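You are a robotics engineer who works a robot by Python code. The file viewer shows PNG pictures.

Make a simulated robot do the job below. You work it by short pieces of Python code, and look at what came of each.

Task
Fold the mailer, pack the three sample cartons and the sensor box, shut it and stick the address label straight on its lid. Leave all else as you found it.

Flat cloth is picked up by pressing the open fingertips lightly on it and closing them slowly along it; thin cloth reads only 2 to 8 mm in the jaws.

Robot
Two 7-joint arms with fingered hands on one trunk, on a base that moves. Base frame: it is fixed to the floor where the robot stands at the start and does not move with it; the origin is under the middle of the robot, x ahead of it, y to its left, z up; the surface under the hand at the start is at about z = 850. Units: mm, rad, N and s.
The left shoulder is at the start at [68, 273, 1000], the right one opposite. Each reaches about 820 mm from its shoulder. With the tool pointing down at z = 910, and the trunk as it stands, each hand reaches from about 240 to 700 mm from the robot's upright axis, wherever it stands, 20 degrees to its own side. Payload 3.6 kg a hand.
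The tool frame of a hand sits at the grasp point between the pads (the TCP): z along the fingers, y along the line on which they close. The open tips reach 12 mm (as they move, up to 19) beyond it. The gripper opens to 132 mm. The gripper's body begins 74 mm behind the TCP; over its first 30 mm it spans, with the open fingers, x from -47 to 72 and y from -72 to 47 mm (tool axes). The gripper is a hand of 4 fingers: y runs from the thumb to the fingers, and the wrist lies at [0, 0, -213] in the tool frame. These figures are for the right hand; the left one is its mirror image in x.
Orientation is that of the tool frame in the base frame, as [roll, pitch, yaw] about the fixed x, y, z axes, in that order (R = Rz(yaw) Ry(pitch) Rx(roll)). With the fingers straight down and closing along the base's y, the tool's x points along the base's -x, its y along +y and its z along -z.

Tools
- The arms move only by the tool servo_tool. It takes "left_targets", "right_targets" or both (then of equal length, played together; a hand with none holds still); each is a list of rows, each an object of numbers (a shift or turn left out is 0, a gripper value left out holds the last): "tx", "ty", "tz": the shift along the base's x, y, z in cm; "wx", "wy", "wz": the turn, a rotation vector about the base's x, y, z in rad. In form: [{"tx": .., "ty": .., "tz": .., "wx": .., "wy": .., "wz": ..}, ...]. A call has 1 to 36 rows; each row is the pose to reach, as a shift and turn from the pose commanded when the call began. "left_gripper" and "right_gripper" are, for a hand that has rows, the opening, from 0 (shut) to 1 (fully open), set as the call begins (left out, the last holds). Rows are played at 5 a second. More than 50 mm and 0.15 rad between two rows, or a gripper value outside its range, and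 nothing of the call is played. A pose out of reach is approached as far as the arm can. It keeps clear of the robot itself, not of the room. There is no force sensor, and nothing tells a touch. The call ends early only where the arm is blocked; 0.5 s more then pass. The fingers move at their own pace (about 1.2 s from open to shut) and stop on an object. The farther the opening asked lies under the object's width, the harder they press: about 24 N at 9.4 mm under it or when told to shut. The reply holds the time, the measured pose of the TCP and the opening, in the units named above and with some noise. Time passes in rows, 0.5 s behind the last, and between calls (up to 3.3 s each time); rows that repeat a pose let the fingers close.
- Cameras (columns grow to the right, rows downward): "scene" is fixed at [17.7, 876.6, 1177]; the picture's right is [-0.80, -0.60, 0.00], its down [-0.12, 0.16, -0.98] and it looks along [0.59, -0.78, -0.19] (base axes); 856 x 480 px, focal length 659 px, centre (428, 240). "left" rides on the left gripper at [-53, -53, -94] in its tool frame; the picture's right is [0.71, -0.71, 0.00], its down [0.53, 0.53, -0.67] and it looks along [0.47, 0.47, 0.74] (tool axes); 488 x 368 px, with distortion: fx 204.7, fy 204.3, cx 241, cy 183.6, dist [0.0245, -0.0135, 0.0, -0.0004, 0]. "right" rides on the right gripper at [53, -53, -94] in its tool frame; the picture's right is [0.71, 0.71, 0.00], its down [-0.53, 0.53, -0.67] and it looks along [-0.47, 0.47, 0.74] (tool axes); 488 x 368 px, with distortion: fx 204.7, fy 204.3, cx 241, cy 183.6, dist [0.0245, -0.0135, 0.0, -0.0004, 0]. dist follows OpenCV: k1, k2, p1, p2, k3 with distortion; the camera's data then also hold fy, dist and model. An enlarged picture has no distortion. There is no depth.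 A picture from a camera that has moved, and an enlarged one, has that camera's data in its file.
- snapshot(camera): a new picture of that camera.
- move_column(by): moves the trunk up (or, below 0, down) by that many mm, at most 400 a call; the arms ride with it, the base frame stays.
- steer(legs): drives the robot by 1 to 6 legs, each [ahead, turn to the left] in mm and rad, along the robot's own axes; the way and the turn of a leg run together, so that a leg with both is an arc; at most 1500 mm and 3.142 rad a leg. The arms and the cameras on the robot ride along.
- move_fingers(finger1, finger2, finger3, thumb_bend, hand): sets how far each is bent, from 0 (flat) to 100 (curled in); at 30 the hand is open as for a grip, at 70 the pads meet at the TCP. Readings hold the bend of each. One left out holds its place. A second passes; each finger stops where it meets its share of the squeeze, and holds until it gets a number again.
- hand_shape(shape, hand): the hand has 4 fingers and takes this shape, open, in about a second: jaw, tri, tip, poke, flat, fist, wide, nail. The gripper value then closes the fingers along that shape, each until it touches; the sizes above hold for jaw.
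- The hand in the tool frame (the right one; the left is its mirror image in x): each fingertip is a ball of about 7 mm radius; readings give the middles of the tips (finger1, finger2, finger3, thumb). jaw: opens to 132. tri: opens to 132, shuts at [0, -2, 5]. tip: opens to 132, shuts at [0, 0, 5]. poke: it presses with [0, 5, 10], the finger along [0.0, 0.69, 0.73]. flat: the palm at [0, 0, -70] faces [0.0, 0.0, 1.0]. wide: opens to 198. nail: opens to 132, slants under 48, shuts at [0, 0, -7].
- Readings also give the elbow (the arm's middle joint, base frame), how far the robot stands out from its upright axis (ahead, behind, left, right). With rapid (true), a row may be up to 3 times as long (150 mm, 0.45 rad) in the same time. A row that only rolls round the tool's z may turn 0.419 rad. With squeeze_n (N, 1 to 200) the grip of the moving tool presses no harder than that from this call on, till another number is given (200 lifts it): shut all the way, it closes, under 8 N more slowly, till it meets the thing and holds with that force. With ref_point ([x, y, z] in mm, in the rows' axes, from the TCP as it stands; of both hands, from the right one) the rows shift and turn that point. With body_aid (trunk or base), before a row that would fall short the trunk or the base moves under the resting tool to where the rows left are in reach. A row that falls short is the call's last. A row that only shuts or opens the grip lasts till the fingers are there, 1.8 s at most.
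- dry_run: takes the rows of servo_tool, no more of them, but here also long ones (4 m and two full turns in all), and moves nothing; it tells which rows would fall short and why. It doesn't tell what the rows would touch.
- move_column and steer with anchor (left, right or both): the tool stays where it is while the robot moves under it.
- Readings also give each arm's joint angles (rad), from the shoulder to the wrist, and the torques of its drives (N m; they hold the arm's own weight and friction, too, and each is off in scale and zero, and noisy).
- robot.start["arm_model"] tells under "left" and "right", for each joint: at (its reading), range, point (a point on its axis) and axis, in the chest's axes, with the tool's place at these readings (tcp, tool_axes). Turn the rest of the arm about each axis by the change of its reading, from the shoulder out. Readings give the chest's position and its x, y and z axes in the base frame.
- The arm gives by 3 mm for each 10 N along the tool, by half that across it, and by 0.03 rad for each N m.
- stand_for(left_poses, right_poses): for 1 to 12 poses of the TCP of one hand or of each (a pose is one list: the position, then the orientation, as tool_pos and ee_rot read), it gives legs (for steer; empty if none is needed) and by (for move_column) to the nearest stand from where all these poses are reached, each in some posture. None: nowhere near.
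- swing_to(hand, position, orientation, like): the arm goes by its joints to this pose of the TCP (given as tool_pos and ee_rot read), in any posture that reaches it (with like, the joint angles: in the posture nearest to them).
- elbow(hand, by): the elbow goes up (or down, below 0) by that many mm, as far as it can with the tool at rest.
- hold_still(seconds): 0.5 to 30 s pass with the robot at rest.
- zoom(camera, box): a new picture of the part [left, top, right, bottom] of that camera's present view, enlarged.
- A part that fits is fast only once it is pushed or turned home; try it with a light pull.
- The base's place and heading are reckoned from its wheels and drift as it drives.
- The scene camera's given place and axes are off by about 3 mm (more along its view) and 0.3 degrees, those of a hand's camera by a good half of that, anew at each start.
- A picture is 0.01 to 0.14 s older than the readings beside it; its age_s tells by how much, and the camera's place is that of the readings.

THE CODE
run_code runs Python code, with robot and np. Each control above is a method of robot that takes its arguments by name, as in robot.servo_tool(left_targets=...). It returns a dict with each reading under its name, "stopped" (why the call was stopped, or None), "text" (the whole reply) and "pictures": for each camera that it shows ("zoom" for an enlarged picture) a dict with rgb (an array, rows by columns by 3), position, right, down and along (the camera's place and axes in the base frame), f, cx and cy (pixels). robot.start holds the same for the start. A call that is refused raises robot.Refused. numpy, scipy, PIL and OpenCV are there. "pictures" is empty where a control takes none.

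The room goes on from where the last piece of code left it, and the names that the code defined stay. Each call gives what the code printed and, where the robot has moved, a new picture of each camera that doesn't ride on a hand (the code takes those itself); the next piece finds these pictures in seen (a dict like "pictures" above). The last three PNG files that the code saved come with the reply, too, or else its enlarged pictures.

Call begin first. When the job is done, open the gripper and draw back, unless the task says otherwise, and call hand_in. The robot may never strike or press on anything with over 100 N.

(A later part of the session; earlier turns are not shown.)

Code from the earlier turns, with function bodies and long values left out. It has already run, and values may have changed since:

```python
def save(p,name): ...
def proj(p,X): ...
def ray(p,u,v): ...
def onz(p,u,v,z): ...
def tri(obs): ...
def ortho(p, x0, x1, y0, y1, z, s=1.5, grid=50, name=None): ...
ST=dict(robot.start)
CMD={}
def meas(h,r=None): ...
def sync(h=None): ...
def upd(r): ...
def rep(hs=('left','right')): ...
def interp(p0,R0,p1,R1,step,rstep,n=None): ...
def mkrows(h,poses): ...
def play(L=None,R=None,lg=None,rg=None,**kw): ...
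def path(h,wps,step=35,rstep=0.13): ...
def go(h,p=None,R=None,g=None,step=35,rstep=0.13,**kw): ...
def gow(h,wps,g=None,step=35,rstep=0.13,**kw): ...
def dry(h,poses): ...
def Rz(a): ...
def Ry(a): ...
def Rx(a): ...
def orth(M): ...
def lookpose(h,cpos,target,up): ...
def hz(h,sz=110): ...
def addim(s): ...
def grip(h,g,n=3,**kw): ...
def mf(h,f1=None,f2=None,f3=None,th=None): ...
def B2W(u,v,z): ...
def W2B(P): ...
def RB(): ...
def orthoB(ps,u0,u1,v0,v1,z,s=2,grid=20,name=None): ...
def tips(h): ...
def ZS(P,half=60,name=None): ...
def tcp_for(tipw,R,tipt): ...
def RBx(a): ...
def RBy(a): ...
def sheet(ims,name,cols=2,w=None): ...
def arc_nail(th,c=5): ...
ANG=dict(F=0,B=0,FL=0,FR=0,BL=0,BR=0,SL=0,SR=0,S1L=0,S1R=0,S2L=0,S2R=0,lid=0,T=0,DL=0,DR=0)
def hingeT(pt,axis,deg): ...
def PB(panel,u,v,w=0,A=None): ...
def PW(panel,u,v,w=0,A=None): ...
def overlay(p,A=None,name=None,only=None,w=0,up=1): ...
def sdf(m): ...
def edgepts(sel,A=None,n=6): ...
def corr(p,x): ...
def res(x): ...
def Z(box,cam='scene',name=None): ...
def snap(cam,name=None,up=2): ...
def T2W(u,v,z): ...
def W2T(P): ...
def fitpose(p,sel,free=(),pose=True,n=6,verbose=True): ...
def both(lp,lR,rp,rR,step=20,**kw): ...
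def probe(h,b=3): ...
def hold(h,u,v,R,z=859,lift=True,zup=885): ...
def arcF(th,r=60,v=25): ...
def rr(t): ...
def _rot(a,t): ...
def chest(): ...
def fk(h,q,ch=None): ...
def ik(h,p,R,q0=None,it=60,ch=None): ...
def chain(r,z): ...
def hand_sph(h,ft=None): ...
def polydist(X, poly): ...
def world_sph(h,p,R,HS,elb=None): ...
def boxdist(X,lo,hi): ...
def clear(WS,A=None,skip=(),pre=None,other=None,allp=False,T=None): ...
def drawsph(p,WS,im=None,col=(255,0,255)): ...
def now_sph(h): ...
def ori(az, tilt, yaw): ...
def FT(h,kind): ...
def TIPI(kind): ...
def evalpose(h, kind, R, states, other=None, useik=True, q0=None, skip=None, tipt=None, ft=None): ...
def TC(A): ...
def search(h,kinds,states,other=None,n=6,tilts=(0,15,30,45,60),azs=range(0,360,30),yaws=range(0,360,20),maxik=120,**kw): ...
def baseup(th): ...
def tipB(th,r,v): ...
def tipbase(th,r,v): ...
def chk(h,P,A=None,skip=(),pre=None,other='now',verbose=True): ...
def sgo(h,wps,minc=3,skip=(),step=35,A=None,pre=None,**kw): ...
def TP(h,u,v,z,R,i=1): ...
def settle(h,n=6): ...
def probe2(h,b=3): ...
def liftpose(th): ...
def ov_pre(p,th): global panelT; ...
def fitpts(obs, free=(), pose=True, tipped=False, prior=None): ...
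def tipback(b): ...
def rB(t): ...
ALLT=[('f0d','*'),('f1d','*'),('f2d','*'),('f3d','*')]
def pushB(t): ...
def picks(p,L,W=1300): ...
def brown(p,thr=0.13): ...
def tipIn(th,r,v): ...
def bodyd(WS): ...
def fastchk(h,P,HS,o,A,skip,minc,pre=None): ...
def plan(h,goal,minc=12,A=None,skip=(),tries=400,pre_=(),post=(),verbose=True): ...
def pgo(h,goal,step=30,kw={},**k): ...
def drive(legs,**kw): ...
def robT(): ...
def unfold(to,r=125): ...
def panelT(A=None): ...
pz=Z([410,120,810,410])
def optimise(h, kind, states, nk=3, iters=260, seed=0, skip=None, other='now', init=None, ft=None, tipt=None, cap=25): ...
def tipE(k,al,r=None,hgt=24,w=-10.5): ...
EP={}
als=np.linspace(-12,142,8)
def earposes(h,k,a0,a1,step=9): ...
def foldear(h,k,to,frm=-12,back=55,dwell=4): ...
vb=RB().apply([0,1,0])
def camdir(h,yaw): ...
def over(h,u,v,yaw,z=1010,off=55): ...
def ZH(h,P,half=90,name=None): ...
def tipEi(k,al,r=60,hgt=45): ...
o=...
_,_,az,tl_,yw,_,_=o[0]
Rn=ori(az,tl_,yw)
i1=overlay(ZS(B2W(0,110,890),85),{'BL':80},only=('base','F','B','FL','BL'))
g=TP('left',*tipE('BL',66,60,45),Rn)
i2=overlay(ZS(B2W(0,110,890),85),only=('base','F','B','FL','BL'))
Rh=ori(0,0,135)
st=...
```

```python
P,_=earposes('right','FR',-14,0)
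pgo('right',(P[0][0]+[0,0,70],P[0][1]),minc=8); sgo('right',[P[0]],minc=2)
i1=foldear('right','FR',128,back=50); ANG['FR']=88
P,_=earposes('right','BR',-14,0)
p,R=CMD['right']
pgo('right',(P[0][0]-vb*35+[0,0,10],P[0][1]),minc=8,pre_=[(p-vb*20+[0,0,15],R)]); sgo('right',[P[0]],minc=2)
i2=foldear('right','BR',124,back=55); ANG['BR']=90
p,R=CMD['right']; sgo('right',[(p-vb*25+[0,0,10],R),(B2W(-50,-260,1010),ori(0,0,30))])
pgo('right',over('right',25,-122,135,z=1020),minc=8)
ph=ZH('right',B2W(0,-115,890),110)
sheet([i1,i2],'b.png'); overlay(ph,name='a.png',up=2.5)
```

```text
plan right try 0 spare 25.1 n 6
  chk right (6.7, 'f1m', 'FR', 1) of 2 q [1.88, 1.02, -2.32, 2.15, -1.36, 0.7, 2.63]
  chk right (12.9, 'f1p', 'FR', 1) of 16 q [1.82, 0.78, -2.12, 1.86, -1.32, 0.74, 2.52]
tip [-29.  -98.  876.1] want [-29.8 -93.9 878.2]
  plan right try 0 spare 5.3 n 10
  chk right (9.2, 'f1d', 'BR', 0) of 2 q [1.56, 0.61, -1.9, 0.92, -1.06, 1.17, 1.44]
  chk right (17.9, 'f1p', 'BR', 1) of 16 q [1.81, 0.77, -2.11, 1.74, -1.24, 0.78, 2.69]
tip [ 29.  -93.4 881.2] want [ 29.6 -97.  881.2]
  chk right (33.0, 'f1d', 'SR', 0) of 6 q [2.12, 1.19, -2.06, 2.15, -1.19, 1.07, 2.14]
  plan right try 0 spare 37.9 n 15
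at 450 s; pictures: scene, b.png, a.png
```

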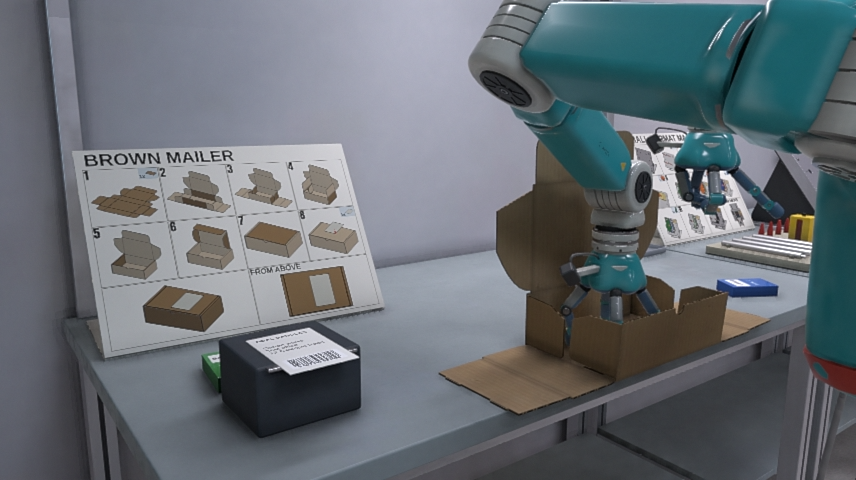

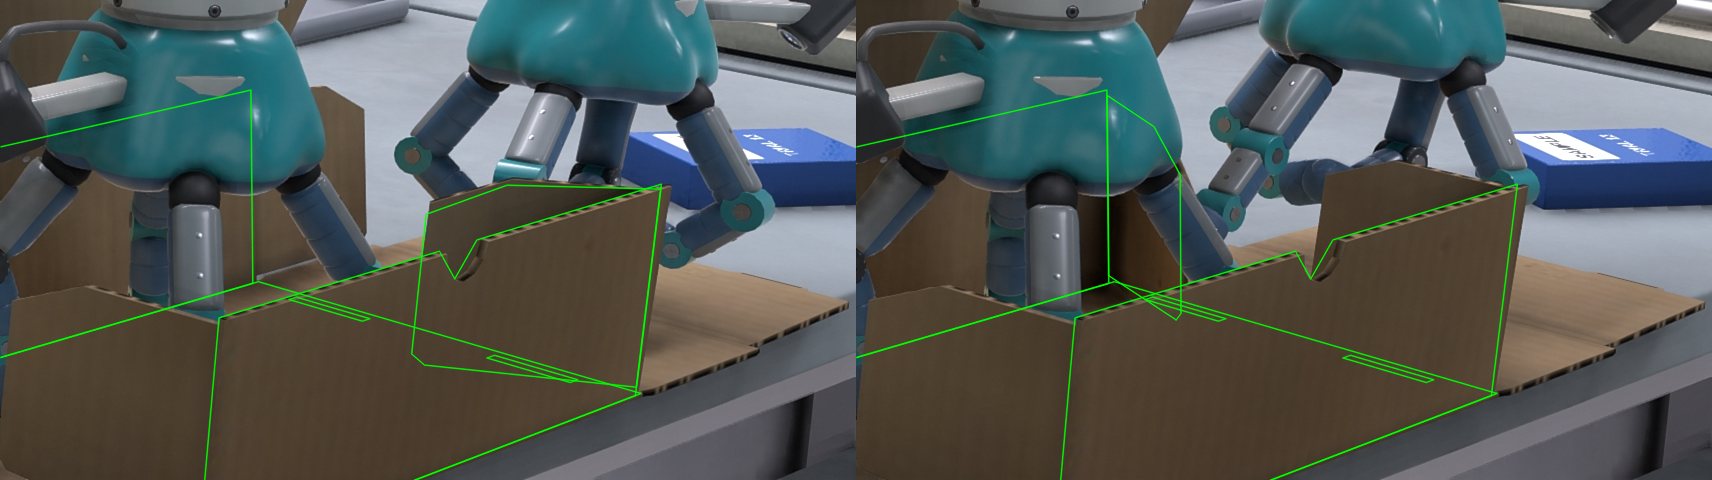

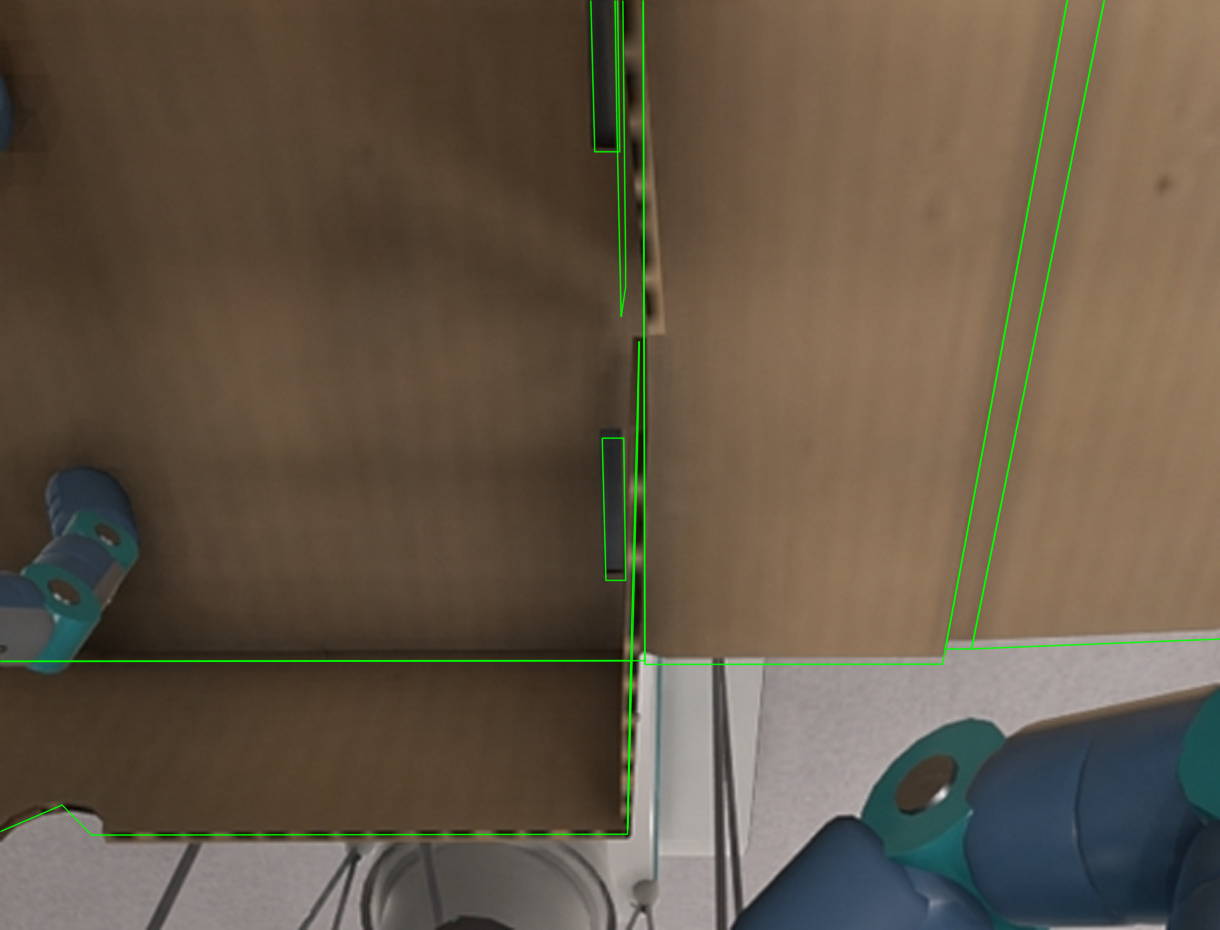

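```python
ANG['FR']=88.5; ANG['BR']=86.5; ANG['B']=89; ANG['lid']=0
sgo('left',[(B2W(-8,40,965),None)],minc=-9,skip=ALLT,step=25)
pgo('left',(B2W(-170,250,1020),ori(0,0,135)),minc=8)
pz=Z([430,120,830,430])
SEL5={'T':[0,1,2,3,4,5,6,7],'DL':[2,3,4,5,6,7],'DR':[2,3,4,5,6,7],'S2L':[0,1,3,5,7,9,10],'SL':[0],'S2R':[0,1],'B':[1]}
fitpose(pz,SEL5,free=('B','lid'))
sheet([overlay(pz)],'a.png',1,1300)
```

```text
chk left (24.1, 'f1p', 'F', 0) of 5 q [1.9, 0.61, -1.77, 1.74, -1.23, 1.13, 2.16]
Traceback (most recent call last):
  File "code84", line 4, in <module>
    pgo('left',(B2W(-170,250,1020),ori(0,0,135)),minc=8)
    ~~~^^^^^^^^^^^^^^^^^^^^^^^^^^^^^^^^^^^^^^^^^^^^^^^^^
  File "code64", line 46, in pgo
    W=plan(h,goal,**k)
  File "code64", line 44, in plan
    raise RuntimeError('no plan')
RuntimeError: no plan
at 451 s; pictures: scene
```

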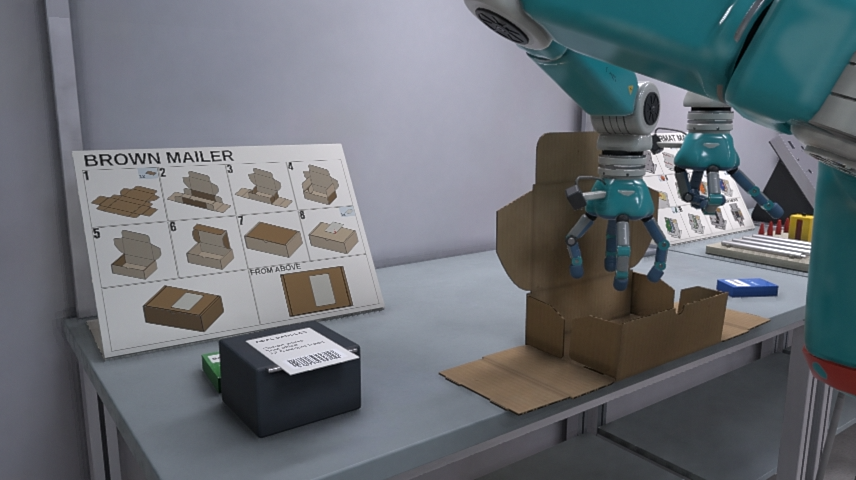

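```python
pgo('left',(B2W(10,340,1030),ori(0,0,135)),minc=8)
pz=Z([430,120,830,430])
SEL5={'T':[0,1,2,3,4,5,6,7],'DL':[2,3,4,5,6,7],'DR':[2,3,4,5,6,7],'S2L':[0,1,3,5,7,9,10],'SL':[0],'S2R':[0,1],'B':[1]}
fitpose(pz,SEL5,free=('B','lid'))
sheet([overlay(pz)],'a.png',1,1300)
```

```text
plan left try 0 spare 20.4 n 15
box [-143.6   15.9] a -15.98 {'B': np.float64(90.8), 'lid': np.float64(-2.0)} res 0.62
at 454 s; pictures: scene, a.png
```

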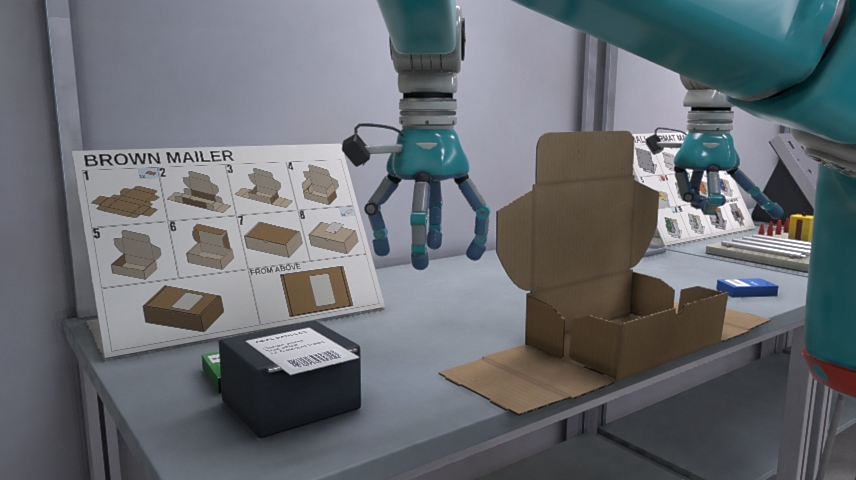

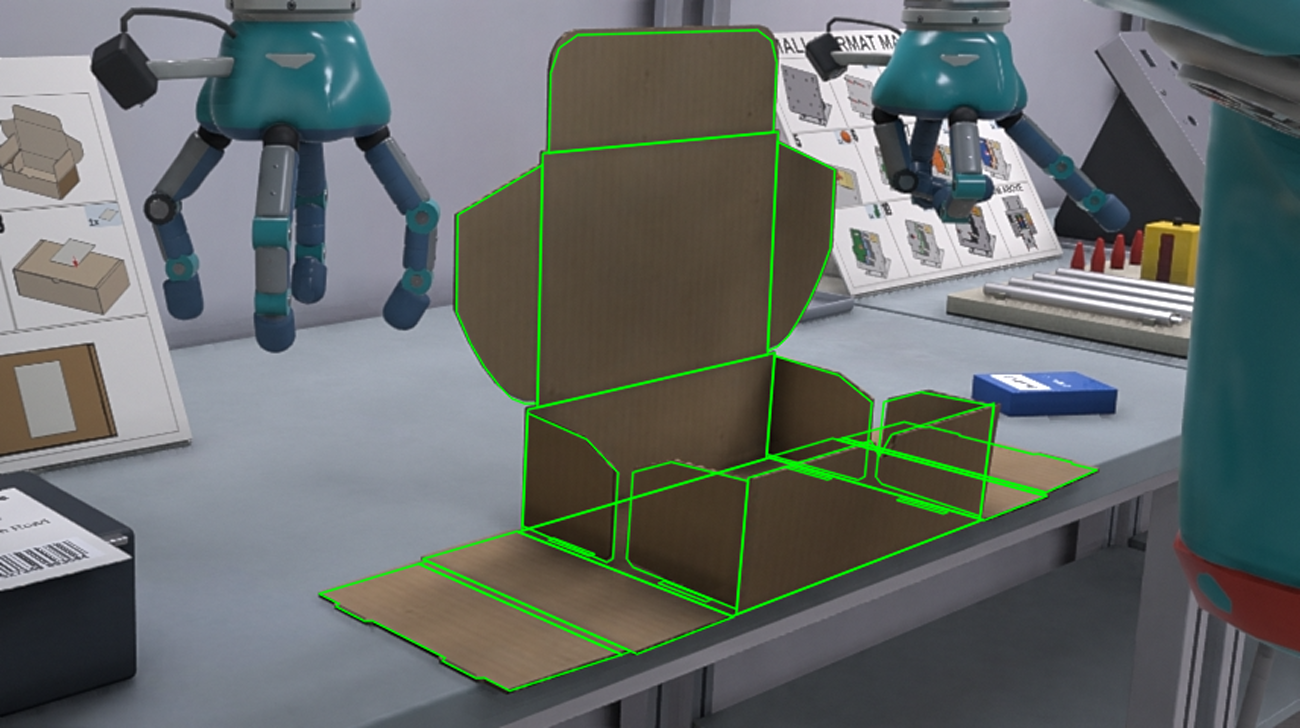

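```python
Rr=ori(180,10,270)
pgo('right',TP('right',50,-40,1040,Rr),minc=8)
go('right',*TP('right',76.5+187*np.cos(np.radians(86))+3-7,-40,1040,Rr),step=6); print(W2B(tips('right'))[1])
go('right',*TP('right',40,-40,1040,Rr),step=20)
pz=Z([430,120,830,430]); fitpose(pz,{'T':[0,1,2,3],'DL':[2,3,4,5,6,7]},free=('B',),pose=False); sheet([overlay(pz)],'a.png',1,1000)
pgo('right',(B2W(-60,-200,1030),ori(0,0,90)),minc=10)
upd(robot.hand_shape(shape='jaw',hand='right')); grip('right',0.62,5); settle('right')
Rh=ori(0,0,45)
pgo('right',(B2W(-3,-52,965),Rh),minc=8)
sgo('right',[(B2W(-3,-52,872),Rh)],minc=0,step=25); go('right',B2W(-3,-52,858),step=6); rep(['right'])
probe2('left',3)
```

```text
plan right try 0 spare 7.7 n 21
[  90.1  -40.7 1041.6]
box [-143.6   15.9] a -15.98 {'B': np.float64(85.2)} res 0.82
  plan right try 4 spare 40.0 n 26
  plan right try 0 spare 35.3 n 9
  chk right (6.0, 'f2d', 'base', 3) of 4 q [1.86, 0.4, -1.98, 1.61, -1.24, 0.9, 2.15]
right pos [313.3 -46.9 865.1] err [4.1 2.  7.1] roterr 0.006 w 81.1 q [1.84, 0.39, -1.97, 1.58, -1.24, 0.9, 2.14]
left [[-18.6, 0.1, -27.7], [0.1, 98.1, -11.7], [20.0, -0.7, -27.6], [-0.5, 23.7, -33.2]]
at 486 s; pictures: scene, a.png
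```

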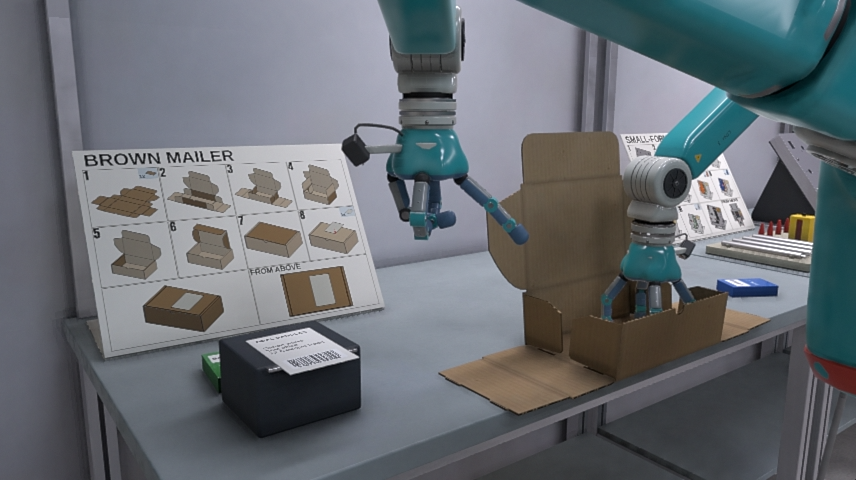

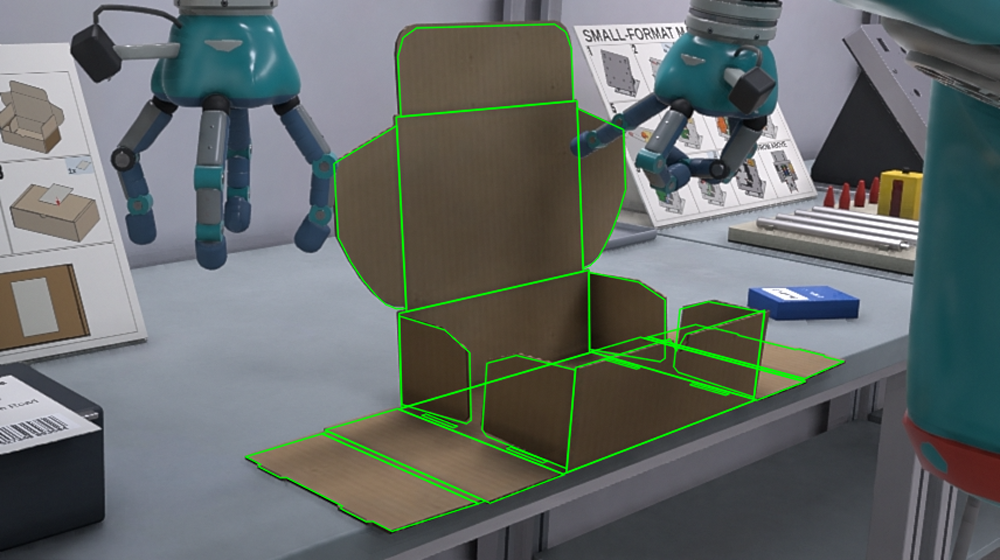

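```python
def tipS(sd,th,u=None,r=None):
    s=1 if sd=='L' else -1
    u=np.interp(th,[0,15,90],[-69,-66,-56]) if u is None else u; r=66-7*np.radians(th) if r is None else r
    return tuple(PB('S'+sd,u,s*(121+r),-10.5,{'S'+sd:th}))
st=[((-69,187,821),None,None)]+[(tipS('L',t),{'SL':t+(12 if t<45 else 0)},None) for t in (10,30,50,70,90)]
SP={}
SP['L']=optimise('left','f2',st,nk=2,skip=[('f1d','SL'),('f1m','SL'),('f1d','table')],iters=150,init=[[5,5,250],[0,10,225]])
```

```text
score -1.7 (1.4, 'f1m', 'S1L', 3) [[3.0, 17.0, 232.0], [4.0, 26.0, 229.0]] [1.6, 1.2, -2.3, 2.3, -2.0, 0.4, -2.3] [1.9, 1.2, -2.4, 2.3, -1.5, 0.3, -2.7]
at 486 s; pictures: none, as the robot has not moved
```

```python
def tipS(sd,th,u=None,r=None):
    s=1 if sd=='L' else -1
    u=np.interp(th,[0,15,90],[-69,-66,-58]) if u is None else u; r=61-5*np.radians(th) if r is None else r
    return tuple(PB('S'+sd,u,s*(121+r),-10.5,{'S'+sd:th}))
def RS(sd,th):
    return ori(80,np.interp(th,[0,90],[15,24]),np.interp(th,[0,90],[240,230])) if sd=='L' else ori(-80,np.interp(th,[0,90],[15,24]),np.interp(th,[0,90],[-60,-50]))
W=[TP('left',-93,186,900,RS('L',0)),TP('left',-93,186,821,RS('L',0)),TP('left',-69,182,821,RS('L',0))]
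ths=np.arange(0,91,6.); PS=[TP('left',*tipS('L',t),RS('L',t)) for t in ths]
pgo('left',W[0],minc=8)
print(dry('left',W+PS)); chk('left',path('left',W[1:],10),skip=[('f1d','table')])
chk('left',PS,[{'SL':t} for t in ths],[('f1d','SL'),('f1m','SL'),('f1d','table'),('f1p','SL')])
```

```text
Traceback (most recent call last):
  File "code88", line 10, in <module>
    pgo('left',W[0],minc=8)
    ~~~^^^^^^^^^^^^^^^^^^^^
  File "code64", line 46, in pgo
    W=plan(h,goal,**k)
  File "code64", line 44, in plan
    raise RuntimeError('no plan')
RuntimeError: no plan
at 486 s; pictures: none, as the robot has not moved
```

```python
rep(['left']); print(ST['chest position'])
for w in W+PS[::5]:
    q,e,PP=ik('left',*w,[1.6,1.2,-2.3,2.3,-2.0,0.4,-2.3]); print(np.round(q,2).tolist(),round(e,3),clear(world_sph('left',*w,hand_sph('left'),PP[3])))
```

```text
left pos [ 430.5  323.1 1030.5] err [ 0.6 -0.8  0.5] roterr 0.003 w 16.4 q [1.9, 1.43, -1.86, 1.88, -1.22, 1.32, 1.5]
[-82.3, 103.2, 1162.1]
[1.99, 1.18, -2.55, 2.49, -1.88, 0.42, -2.13] 0.153 (np.float64(41.95483235497521), np.str_('f1d'), 'SL')
[1.47, 1.21, -2.21, 2.4, -2.21, 0.6, -2.0] 0.002 (np.float64(20.986801283027457), np.str_('f1m'), 'SL')
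[1.52, 1.17, -2.22, 2.33, -2.09, 0.56, -2.07] 0.001 (np.float64(3.1386683265567115), np.str_('f1m'), 'SL')
[1.6, 1.2, -2.24, 2.37, -2.02, 0.56, -2.1] 0.0 (np.float64(-7.960542660205306), np.str_('f1d'), 'SL')
[1.75, 1.23, -2.34, 2.38, -1.83, 0.47, -2.32] 0.0 (np.float64(12.62611075942175), np.str_('f1d'), 'SL')
[1.84, 1.21, -2.37, 2.38, -1.68, 0.4, -2.47] 0.002 (np.float64(29.458710617563696), np.str_('f1d'), 'FL')
[1.85, 1.16, -2.35, 2.35, -1.59, 0.35, -2.56] 0.0 (np.float64(2.9070941705097884), np.str_('f1d'), 'FL')
at 486 s; pictures: none, as the robot has not moved
```

```python
go('right',B2W(-3,-52,878),step=8)
r=upd(robot.move_column(by=80,anchor='both')); print(r['stopped'],r['chest position']); sync(); rep()
go('right',B2W(-3,-52,872),ori(0,0,45),step=8); go('right',B2W(-3,-52,858),step=6); rep(['right'])
W=[TP('left',-91,186,880,RS('L',0)),TP('left',-91,186,821,RS('L',0)),TP('left',-69,182,821,RS('L',0))]
pgo('left',W[0],minc=8)
print(dry('left',W+PS)); chk('left',path('left',W[1:],10),skip=[('f1d','table')])
chk('left',PS,[{'SL':t} for t in ths],[('f1d','SL'),('f1m','SL'),('f1d','table'),('f1p','SL')])
```

```text
None [-84.8, 104.0, 1240.6]
left pos [ 432.4  322.  1028.6] err [0. 0. 0.] roterr 0.000 w 16.4 q [1.75, 1.35, -1.93, 1.88, -1.33, 1.13, 1.53]
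right pos [310.5 -47.6 875.8] err [0. 0. 0.] roterr 0.000 w 81.7 q [1.72, 0.28, -2.06, 1.47, -1.29, 0.81, 2.13]
right pos [310.1 -49.4 865.2] err [ 0.9 -0.5  7.2] roterr 0.002 w 81.4 q [1.7, 0.27, -2.07, 1.45, -1.3, 0.8, 2.13]
  plan left try 136 spare 20.8 n 23
every row is in reach
left fingertips at the last pose, as now bent (base frame): [[236.0, 217.0, 909.0], [305.0, 144.0, 909.0], [267.0, 236.0, 896.0], [266.0, 210.0, 913.0]]
  chk left (3.1, 'f1m', 'SL', 8) of 9 q [1.29, 1.03, -2.18, 2.12, 0.89, -0.5, 1.13]
  chk left (-7.2, 'f1m', 'S1L', 3) of 16 q [1.57, 1.04, -2.29, 2.2, 1.22, -0.3, 0.8]
at 495 s; pictures: scene
```

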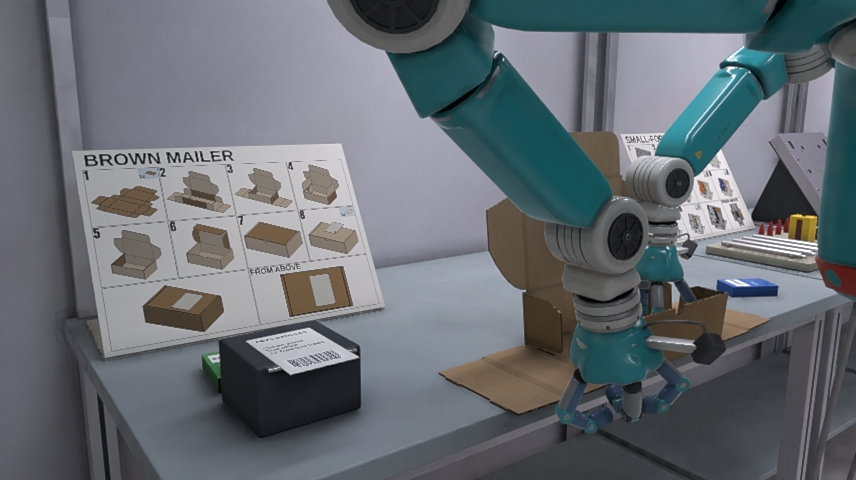

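```python
W=[TP('left',-91,184,821,RS('L',0)),TP('left',-69,180,821,RS('L',0))]
gow('left',W,step=12); print(W2B(tips('left'))[1])
go('left',*PS[0],step=6)
play(L=PS[1:6]); ims=[overlay(ZS(B2W(0,160,900),110),{'SL':38},only=('base','SL','S1L','S2L'))]
play(L=PS[6:12]); ims.append(overlay(ZS(B2W(0,160,900),110),{'SL':68},only=('base','SL','S1L','S2L')))
play(L=PS[12:]+PS[-1:]*3); print(W2B(tips('left'))[1],tipS('L',90),ST['left_joint torques'])
ims.append(overlay(ZS(B2W(0,160,920),110),{'SL':90},only=('base','SL','S1L','S2L')))
ims.append(overlay(ZH('right',B2W(0,115,880),90),{'SL':90},only=('base','SL','S1L','S2L','FL','BL')))
sheet(ims,'a.png')
```

```text
[-72.5 180.3 823.2]
[-60.9 133.4 906.8] (np.float64(-58.0), np.float64(131.5), np.float64(906.1460183660255)) [9.52, 2.79, 4.33, 1.92, -0.13, 0.63, -0.28]
at 504 s; pictures: scene, a.png
```

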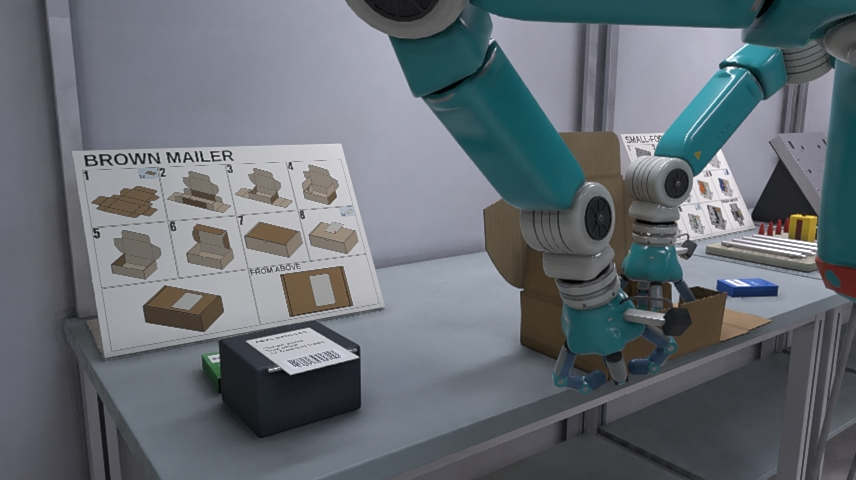

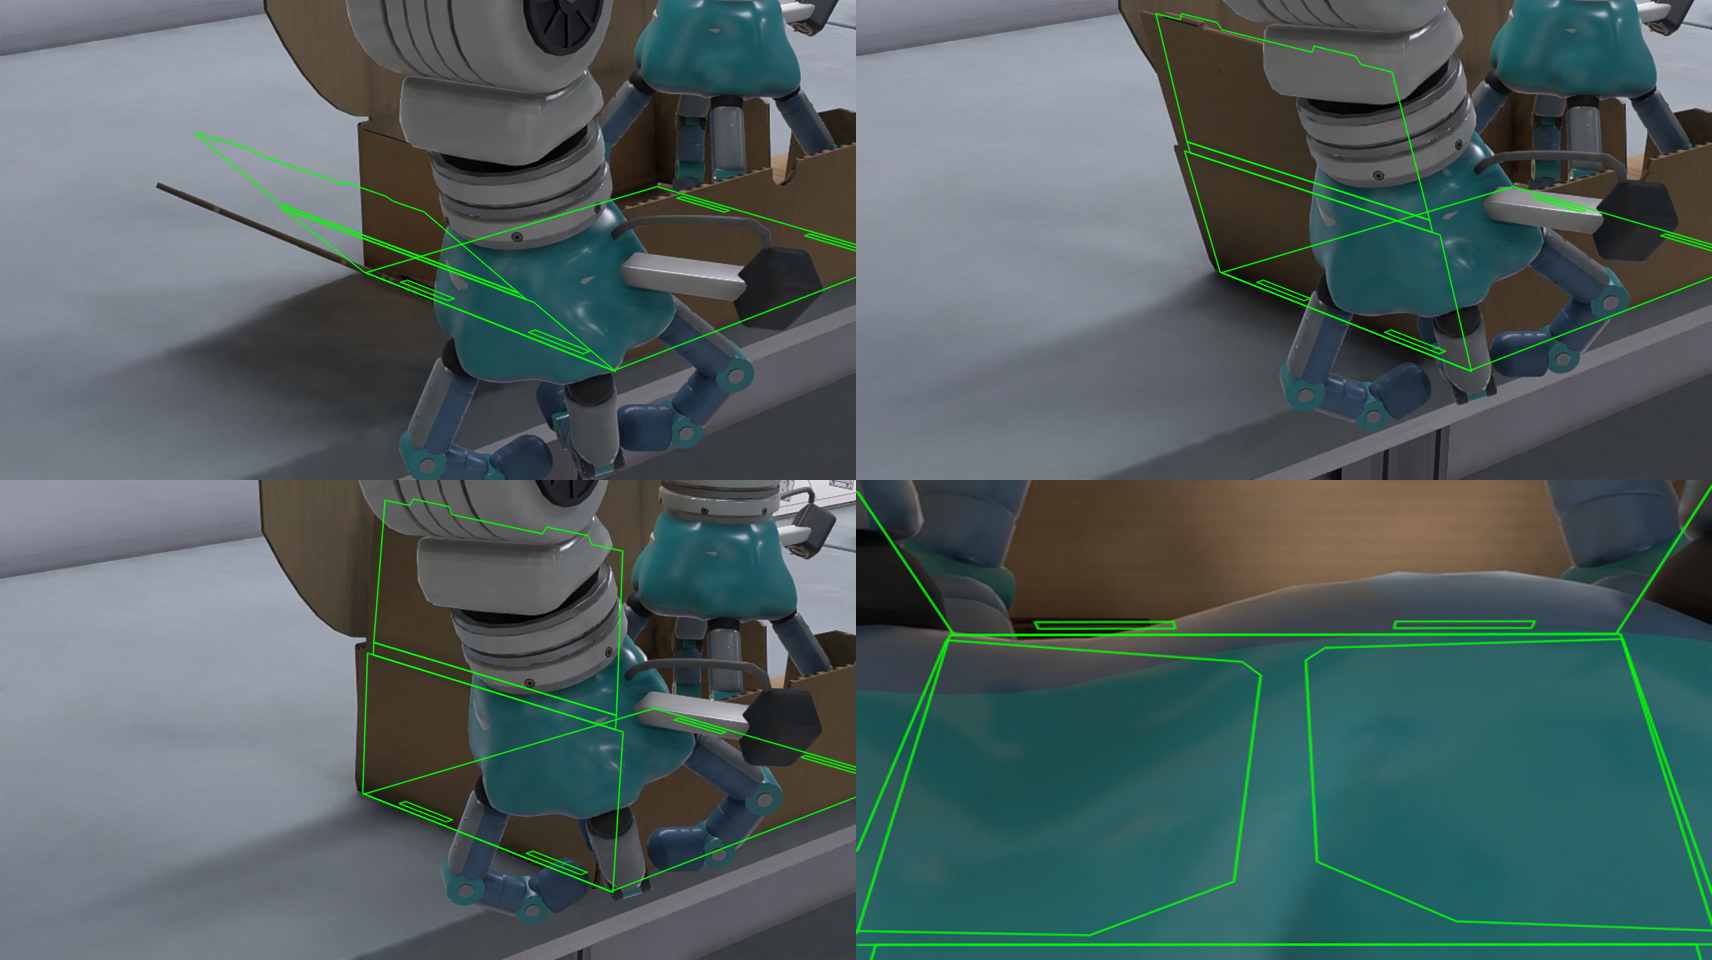

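```python
play(L=[TP('left',*tipS('L',93),RS('L',90))]*5)
play(L=[TP('left',*tipS('L',t),RS('L',t)) for t in (85,77,69,61,53,45,40)])
p,R=CMD['left']; ub=RB().apply([1,0,0]); vb=RB().apply([0,1,0])
go('left',p-ub*35+vb*10,step=15)
ANG['SL']=60
pgo('left',(B2W(-20,350,1010),ori(90,15,190)),minc=10)
pz=ZS(B2W(0,160,920),110)
fitpose(pz,{'SL':[2]},free=('SL',),pose=False)
sheet([overlay(pz)],'a.png',1,1300)
```

```text
plan left try 0 spare 3.1 n 12
box [-143.6   15.9] a -15.98 {'SL': np.float64(56.5)} res 0.42
at 511 s; pictures: scene, a.png
```

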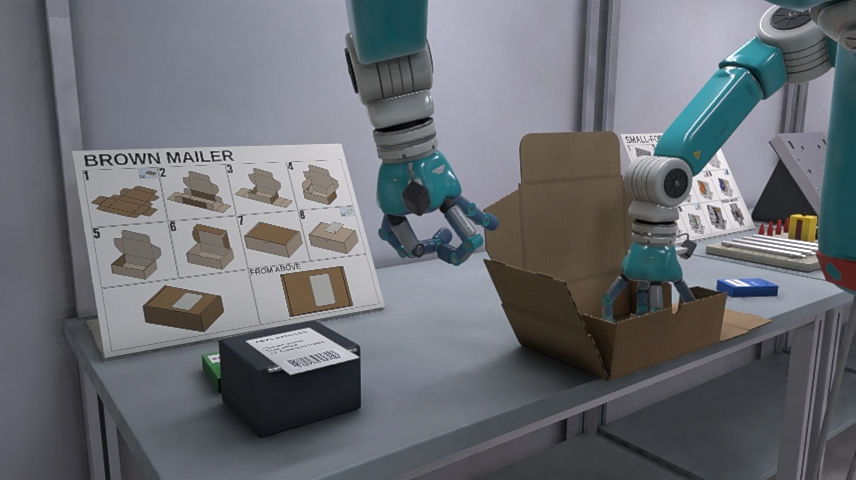

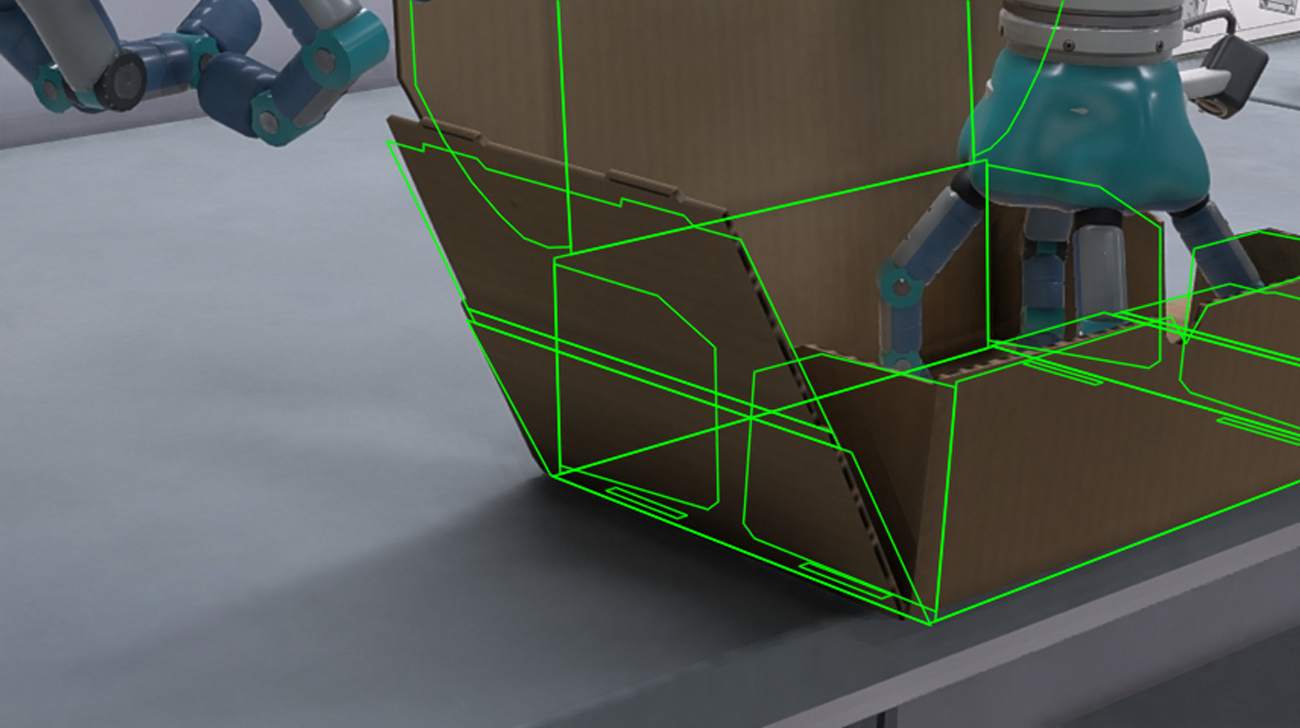

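```python
pz=Z([440,120,830,410])
ANG['SL']=59
fitpts(picks(ZS(B2W(0,160,920),110),[('S2L',-70.5,275,-3,722,212),('S2L',70.5,275,-3,388,117),('SL',77.5,195.5,-3,461,301),('SL',-77.5,121,-3,900,618),('SL',77.5,121,-3,545,473),('F',-150.7,117.5,-3,940,378),('F',-150.7,10,-3,1166,322)]),free=('SL','S1L'))
sheet([overlay(pz)],'a.png',1,1300); overlay(snap('right'),name='b.png',up=2)
```

```text
box [-140.4   12.6] a -18.62 {'SL': 60.4, 'S1L': -0.7} res mm [-0.4, 0.4, 0.7, -0.0, 1.0, 1.1, -0.3, 1.4, -1.4, -1.1, -0.3, -0.2, 0.6, -1.7]
at 511 s; pictures: a.png, b.png
```

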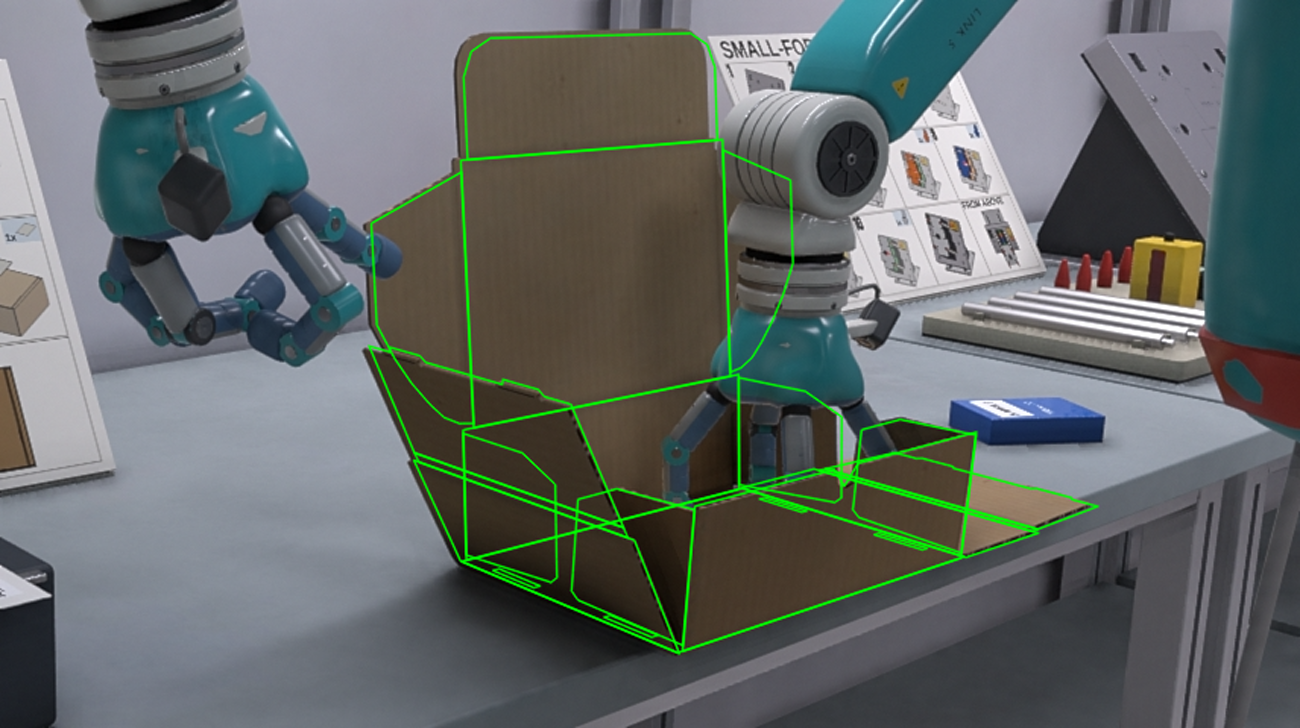

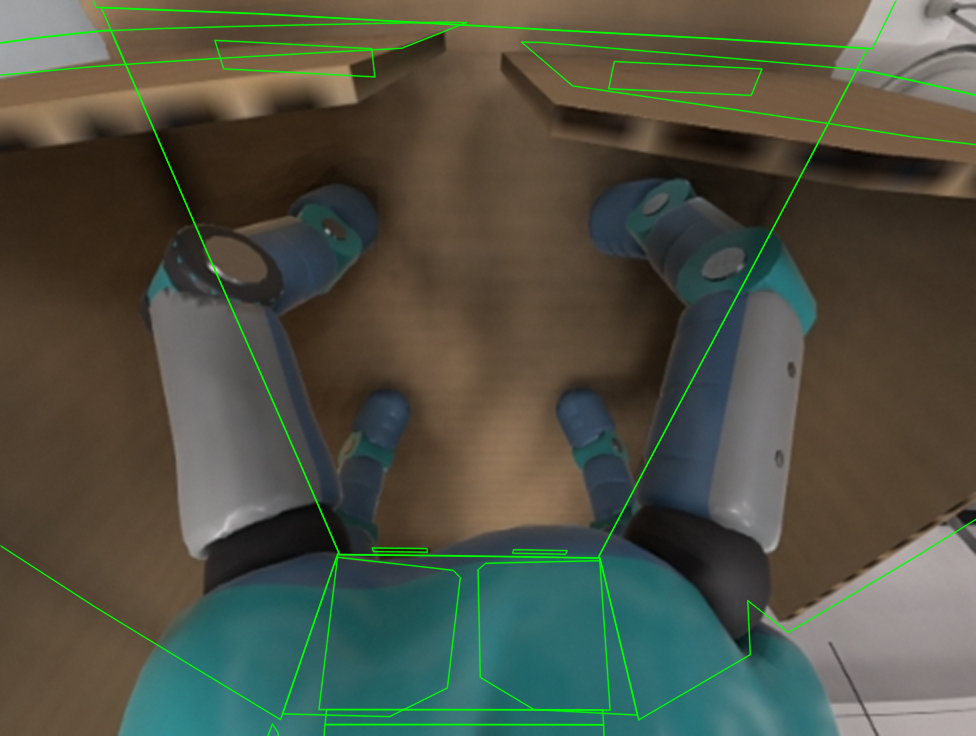

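```python
def SA(sd,th,ph): return {'S'+sd:th,'S1'+sd:ph/2,'S2'+sd:ph/2}
def tipI(sd,th,ph,s_,u=0,w=-10.5):
    s=1 if sd=='L' else -1
    return tuple(PB('S2'+sd,u,s*(202+s_),w,SA(sd,th,ph)))
KEY=np.array([[50,0,42],[62,3,42],[76,14,42],[90,30,43],[90,55,46],[90,80,51],[90,100,55],[90,115,58]],float)
def keyS(f): return [np.interp(f,np.linspace(0,1,len(KEY)),KEY[:,i]) for i in range(3)]
ANG['S1L']=0
IP={}
st=[(tipI('L',*k),SA('L',max(k[0],60),k[1]),None) for k in KEY]
for kind in('f2','f230'):
    IP[kind]=optimise('left',kind,st,nk=2,skip=[('f1d','S2L')],iters=120,init=[[0,25,180],[-5,0,180]])
```

```text
score 1.5 (8.4, 'f1m', 'S2L', 1) [[-2.0, 35.0, 223.0], [-2.0, -21.0, 172.0]] [1.1, 1.3, -1.8, 1.9, -1.0, 0.5, 2.5] [2.0, 0.3, -2.4, 1.6, -1.0, 0.8, 2.6]
score 1.9 (2.3, 'f1m', 'S2L', 1) [[2.0, 23.0, 166.0], [-6.0, 5.0, 167.0]] [1.3, 1.2, -1.7, 1.6, -1.0, 0.8, 1.7] [1.6, 0.7, -2.0, 1.8, -1.6, 0.8, 2.7]
at 511 s; pictures: none, as the robot has not moved
```

```python
def RI(sd,f):
    t=np.interp(f,[0,.45,1],[32,12,-14]); y=np.interp(f,[0,1],[180,172])
    return ori(90,t,y) if sd=='L' else ori(-90,t,180-y)
fs=np.linspace(0,1,22)
PI=[TP('left',*tipI('L',*keyS(f)),RI('L',f)) for f in fs]
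AI=[SA('L',max(keyS(f)[0],60),keyS(f)[1]) for f in fs]
g=(PI[0][0]+vb*15,PI[0][1])
W=plan('left',g,minc=8)
print(dry('left',W+PI)); chk('left',path('left',W)+PI,[None]*len(path('left',W))+AI,[('f1d','S2L')])
```

```text
plan left try 0 spare 0.5 n 6
every row is in reach
left fingertips at the last pose, as now bent (base frame): [[370.0, 143.0, 957.0], [345.0, 52.0, 918.0], [405.0, 125.0, 956.0], [376.0, 112.0, 957.0]]
  chk left (0.5, 'palm', 'printer', 5) of 28 q [1.83, 0.51, -2.18, 1.62, 1.84, -0.96, -0.48]
at 511 s; pictures: scene
```

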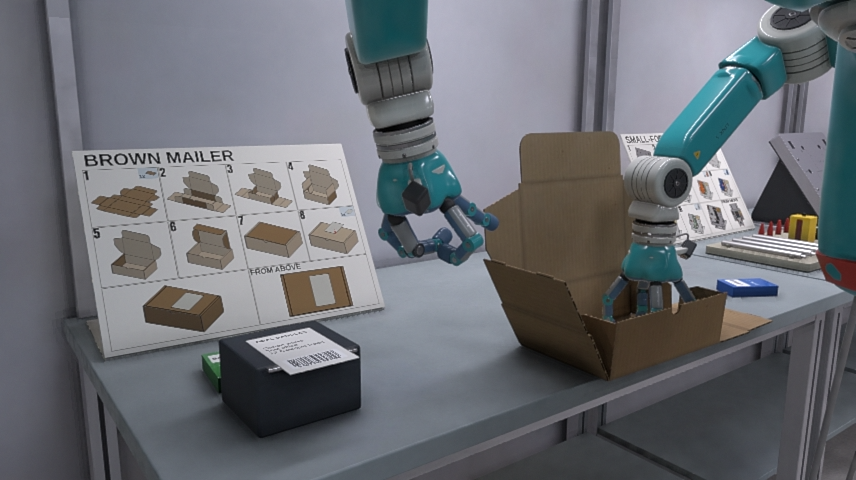

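```python
pgo('left',PI[1],minc=6)
ims=[]
def lookL(A=None): return overlay(ZS(B2W(0,120,930),100),A,only=('base','SL','S1L','S2L'))
for a,b in((2,10),(10,14),(14,18),(18,22)):
    play(L=PI[a:b]); ims.append(lookL(AI[b-1])); print(keyS(fs[b-1]),W2B(tips('left'))[1]-tipI('L',*keyS(fs[b-1])),ST['left_joint torques'])
sheet(ims,'a.png')
```

```text
plan left try 0 spare 11.1 n 6
[np.float64(90.0), np.float64(30.0), np.float64(43.0)] [-3.5  1.   0.5] [13.52, 3.56, 5.75, -0.43, 0.33, 0.33, -0.07]
[np.float64(90.0), np.float64(63.33333333333334), np.float64(47.66666666666667)] [-2.7  2.2  2.4] [12.63, 2.81, 4.7, -0.55, 0.18, 0.33, -0.12]
[np.float64(90.0), np.float64(93.33333333333334), np.float64(53.66666666666667)] [-1.9  0.1  3.9] [13.56, 3.86, 4.28, -1.05, -0.07, 0.14, -0.06]
[np.float64(90.0), np.float64(115.0), np.float64(58.0)] [-2.6 -3.   5.1] [12.95, 4.47, 3.85, -1.53, -0.09, -0.14, -0.12]
at 519 s; pictures: scene, a.png
```

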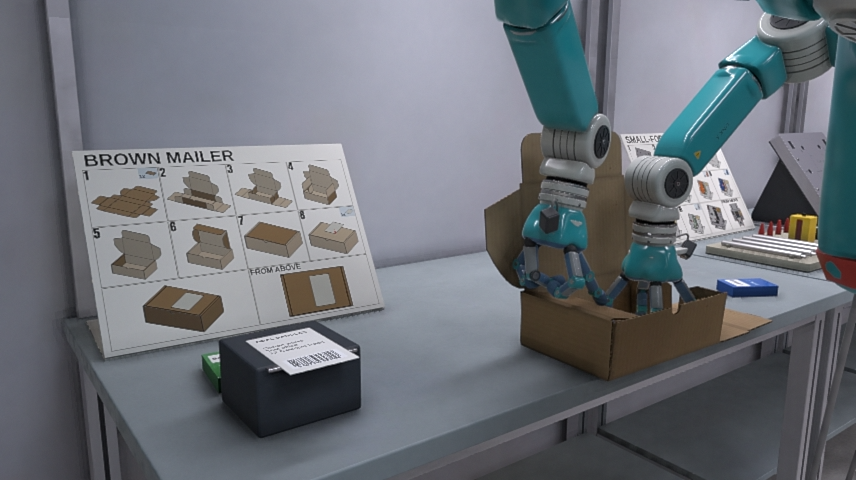

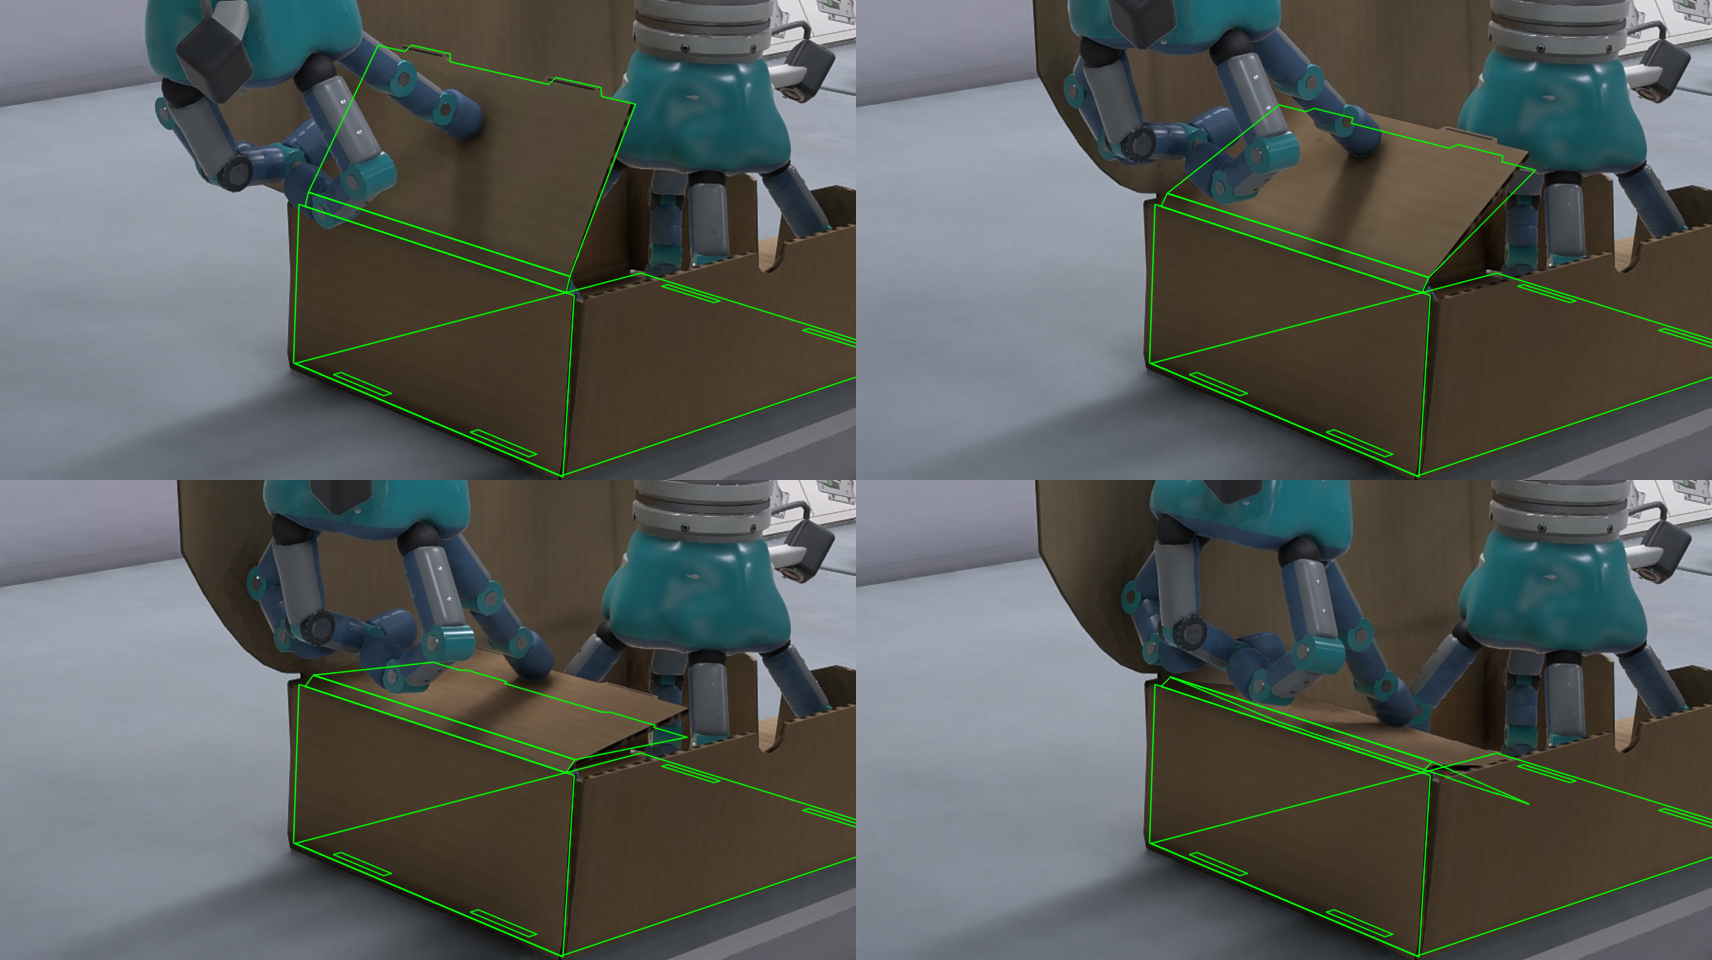

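```python
play(L=[TP('left',*tipI('L',90,122,58),RI('L',1))]*4)
P=[TP('left',*tipI('L',th,ph,s_),RI('L',f)) for th,ph,s_,f in [(90,110,55,1),(88,100,52,.95),(82,90,52,.85),(74,82,52,.8),(66,76,52,.7),(58,70,52,.6),(52,62,52,.5),(48,55,52,.45)]]
play(L=P)
sgo('left',[(CMD['left'][0]+vb*40+[0,0,50],None)],A=SA('L',62,72),minc=0)
pz=ZS(B2W(0,120,930),100); sheet([overlay(pz,SA('L',62,72),only=('base','SL','S1L','S2L'))],'a.png',1,1300)
```

```text
chk left (62.6, 'f1d', 'S2L', 0) of 2 q [1.69, 1.25, -2.04, 1.8, 2.01, -0.86, -1.08]
at 524 s; pictures: scene, a.png
```

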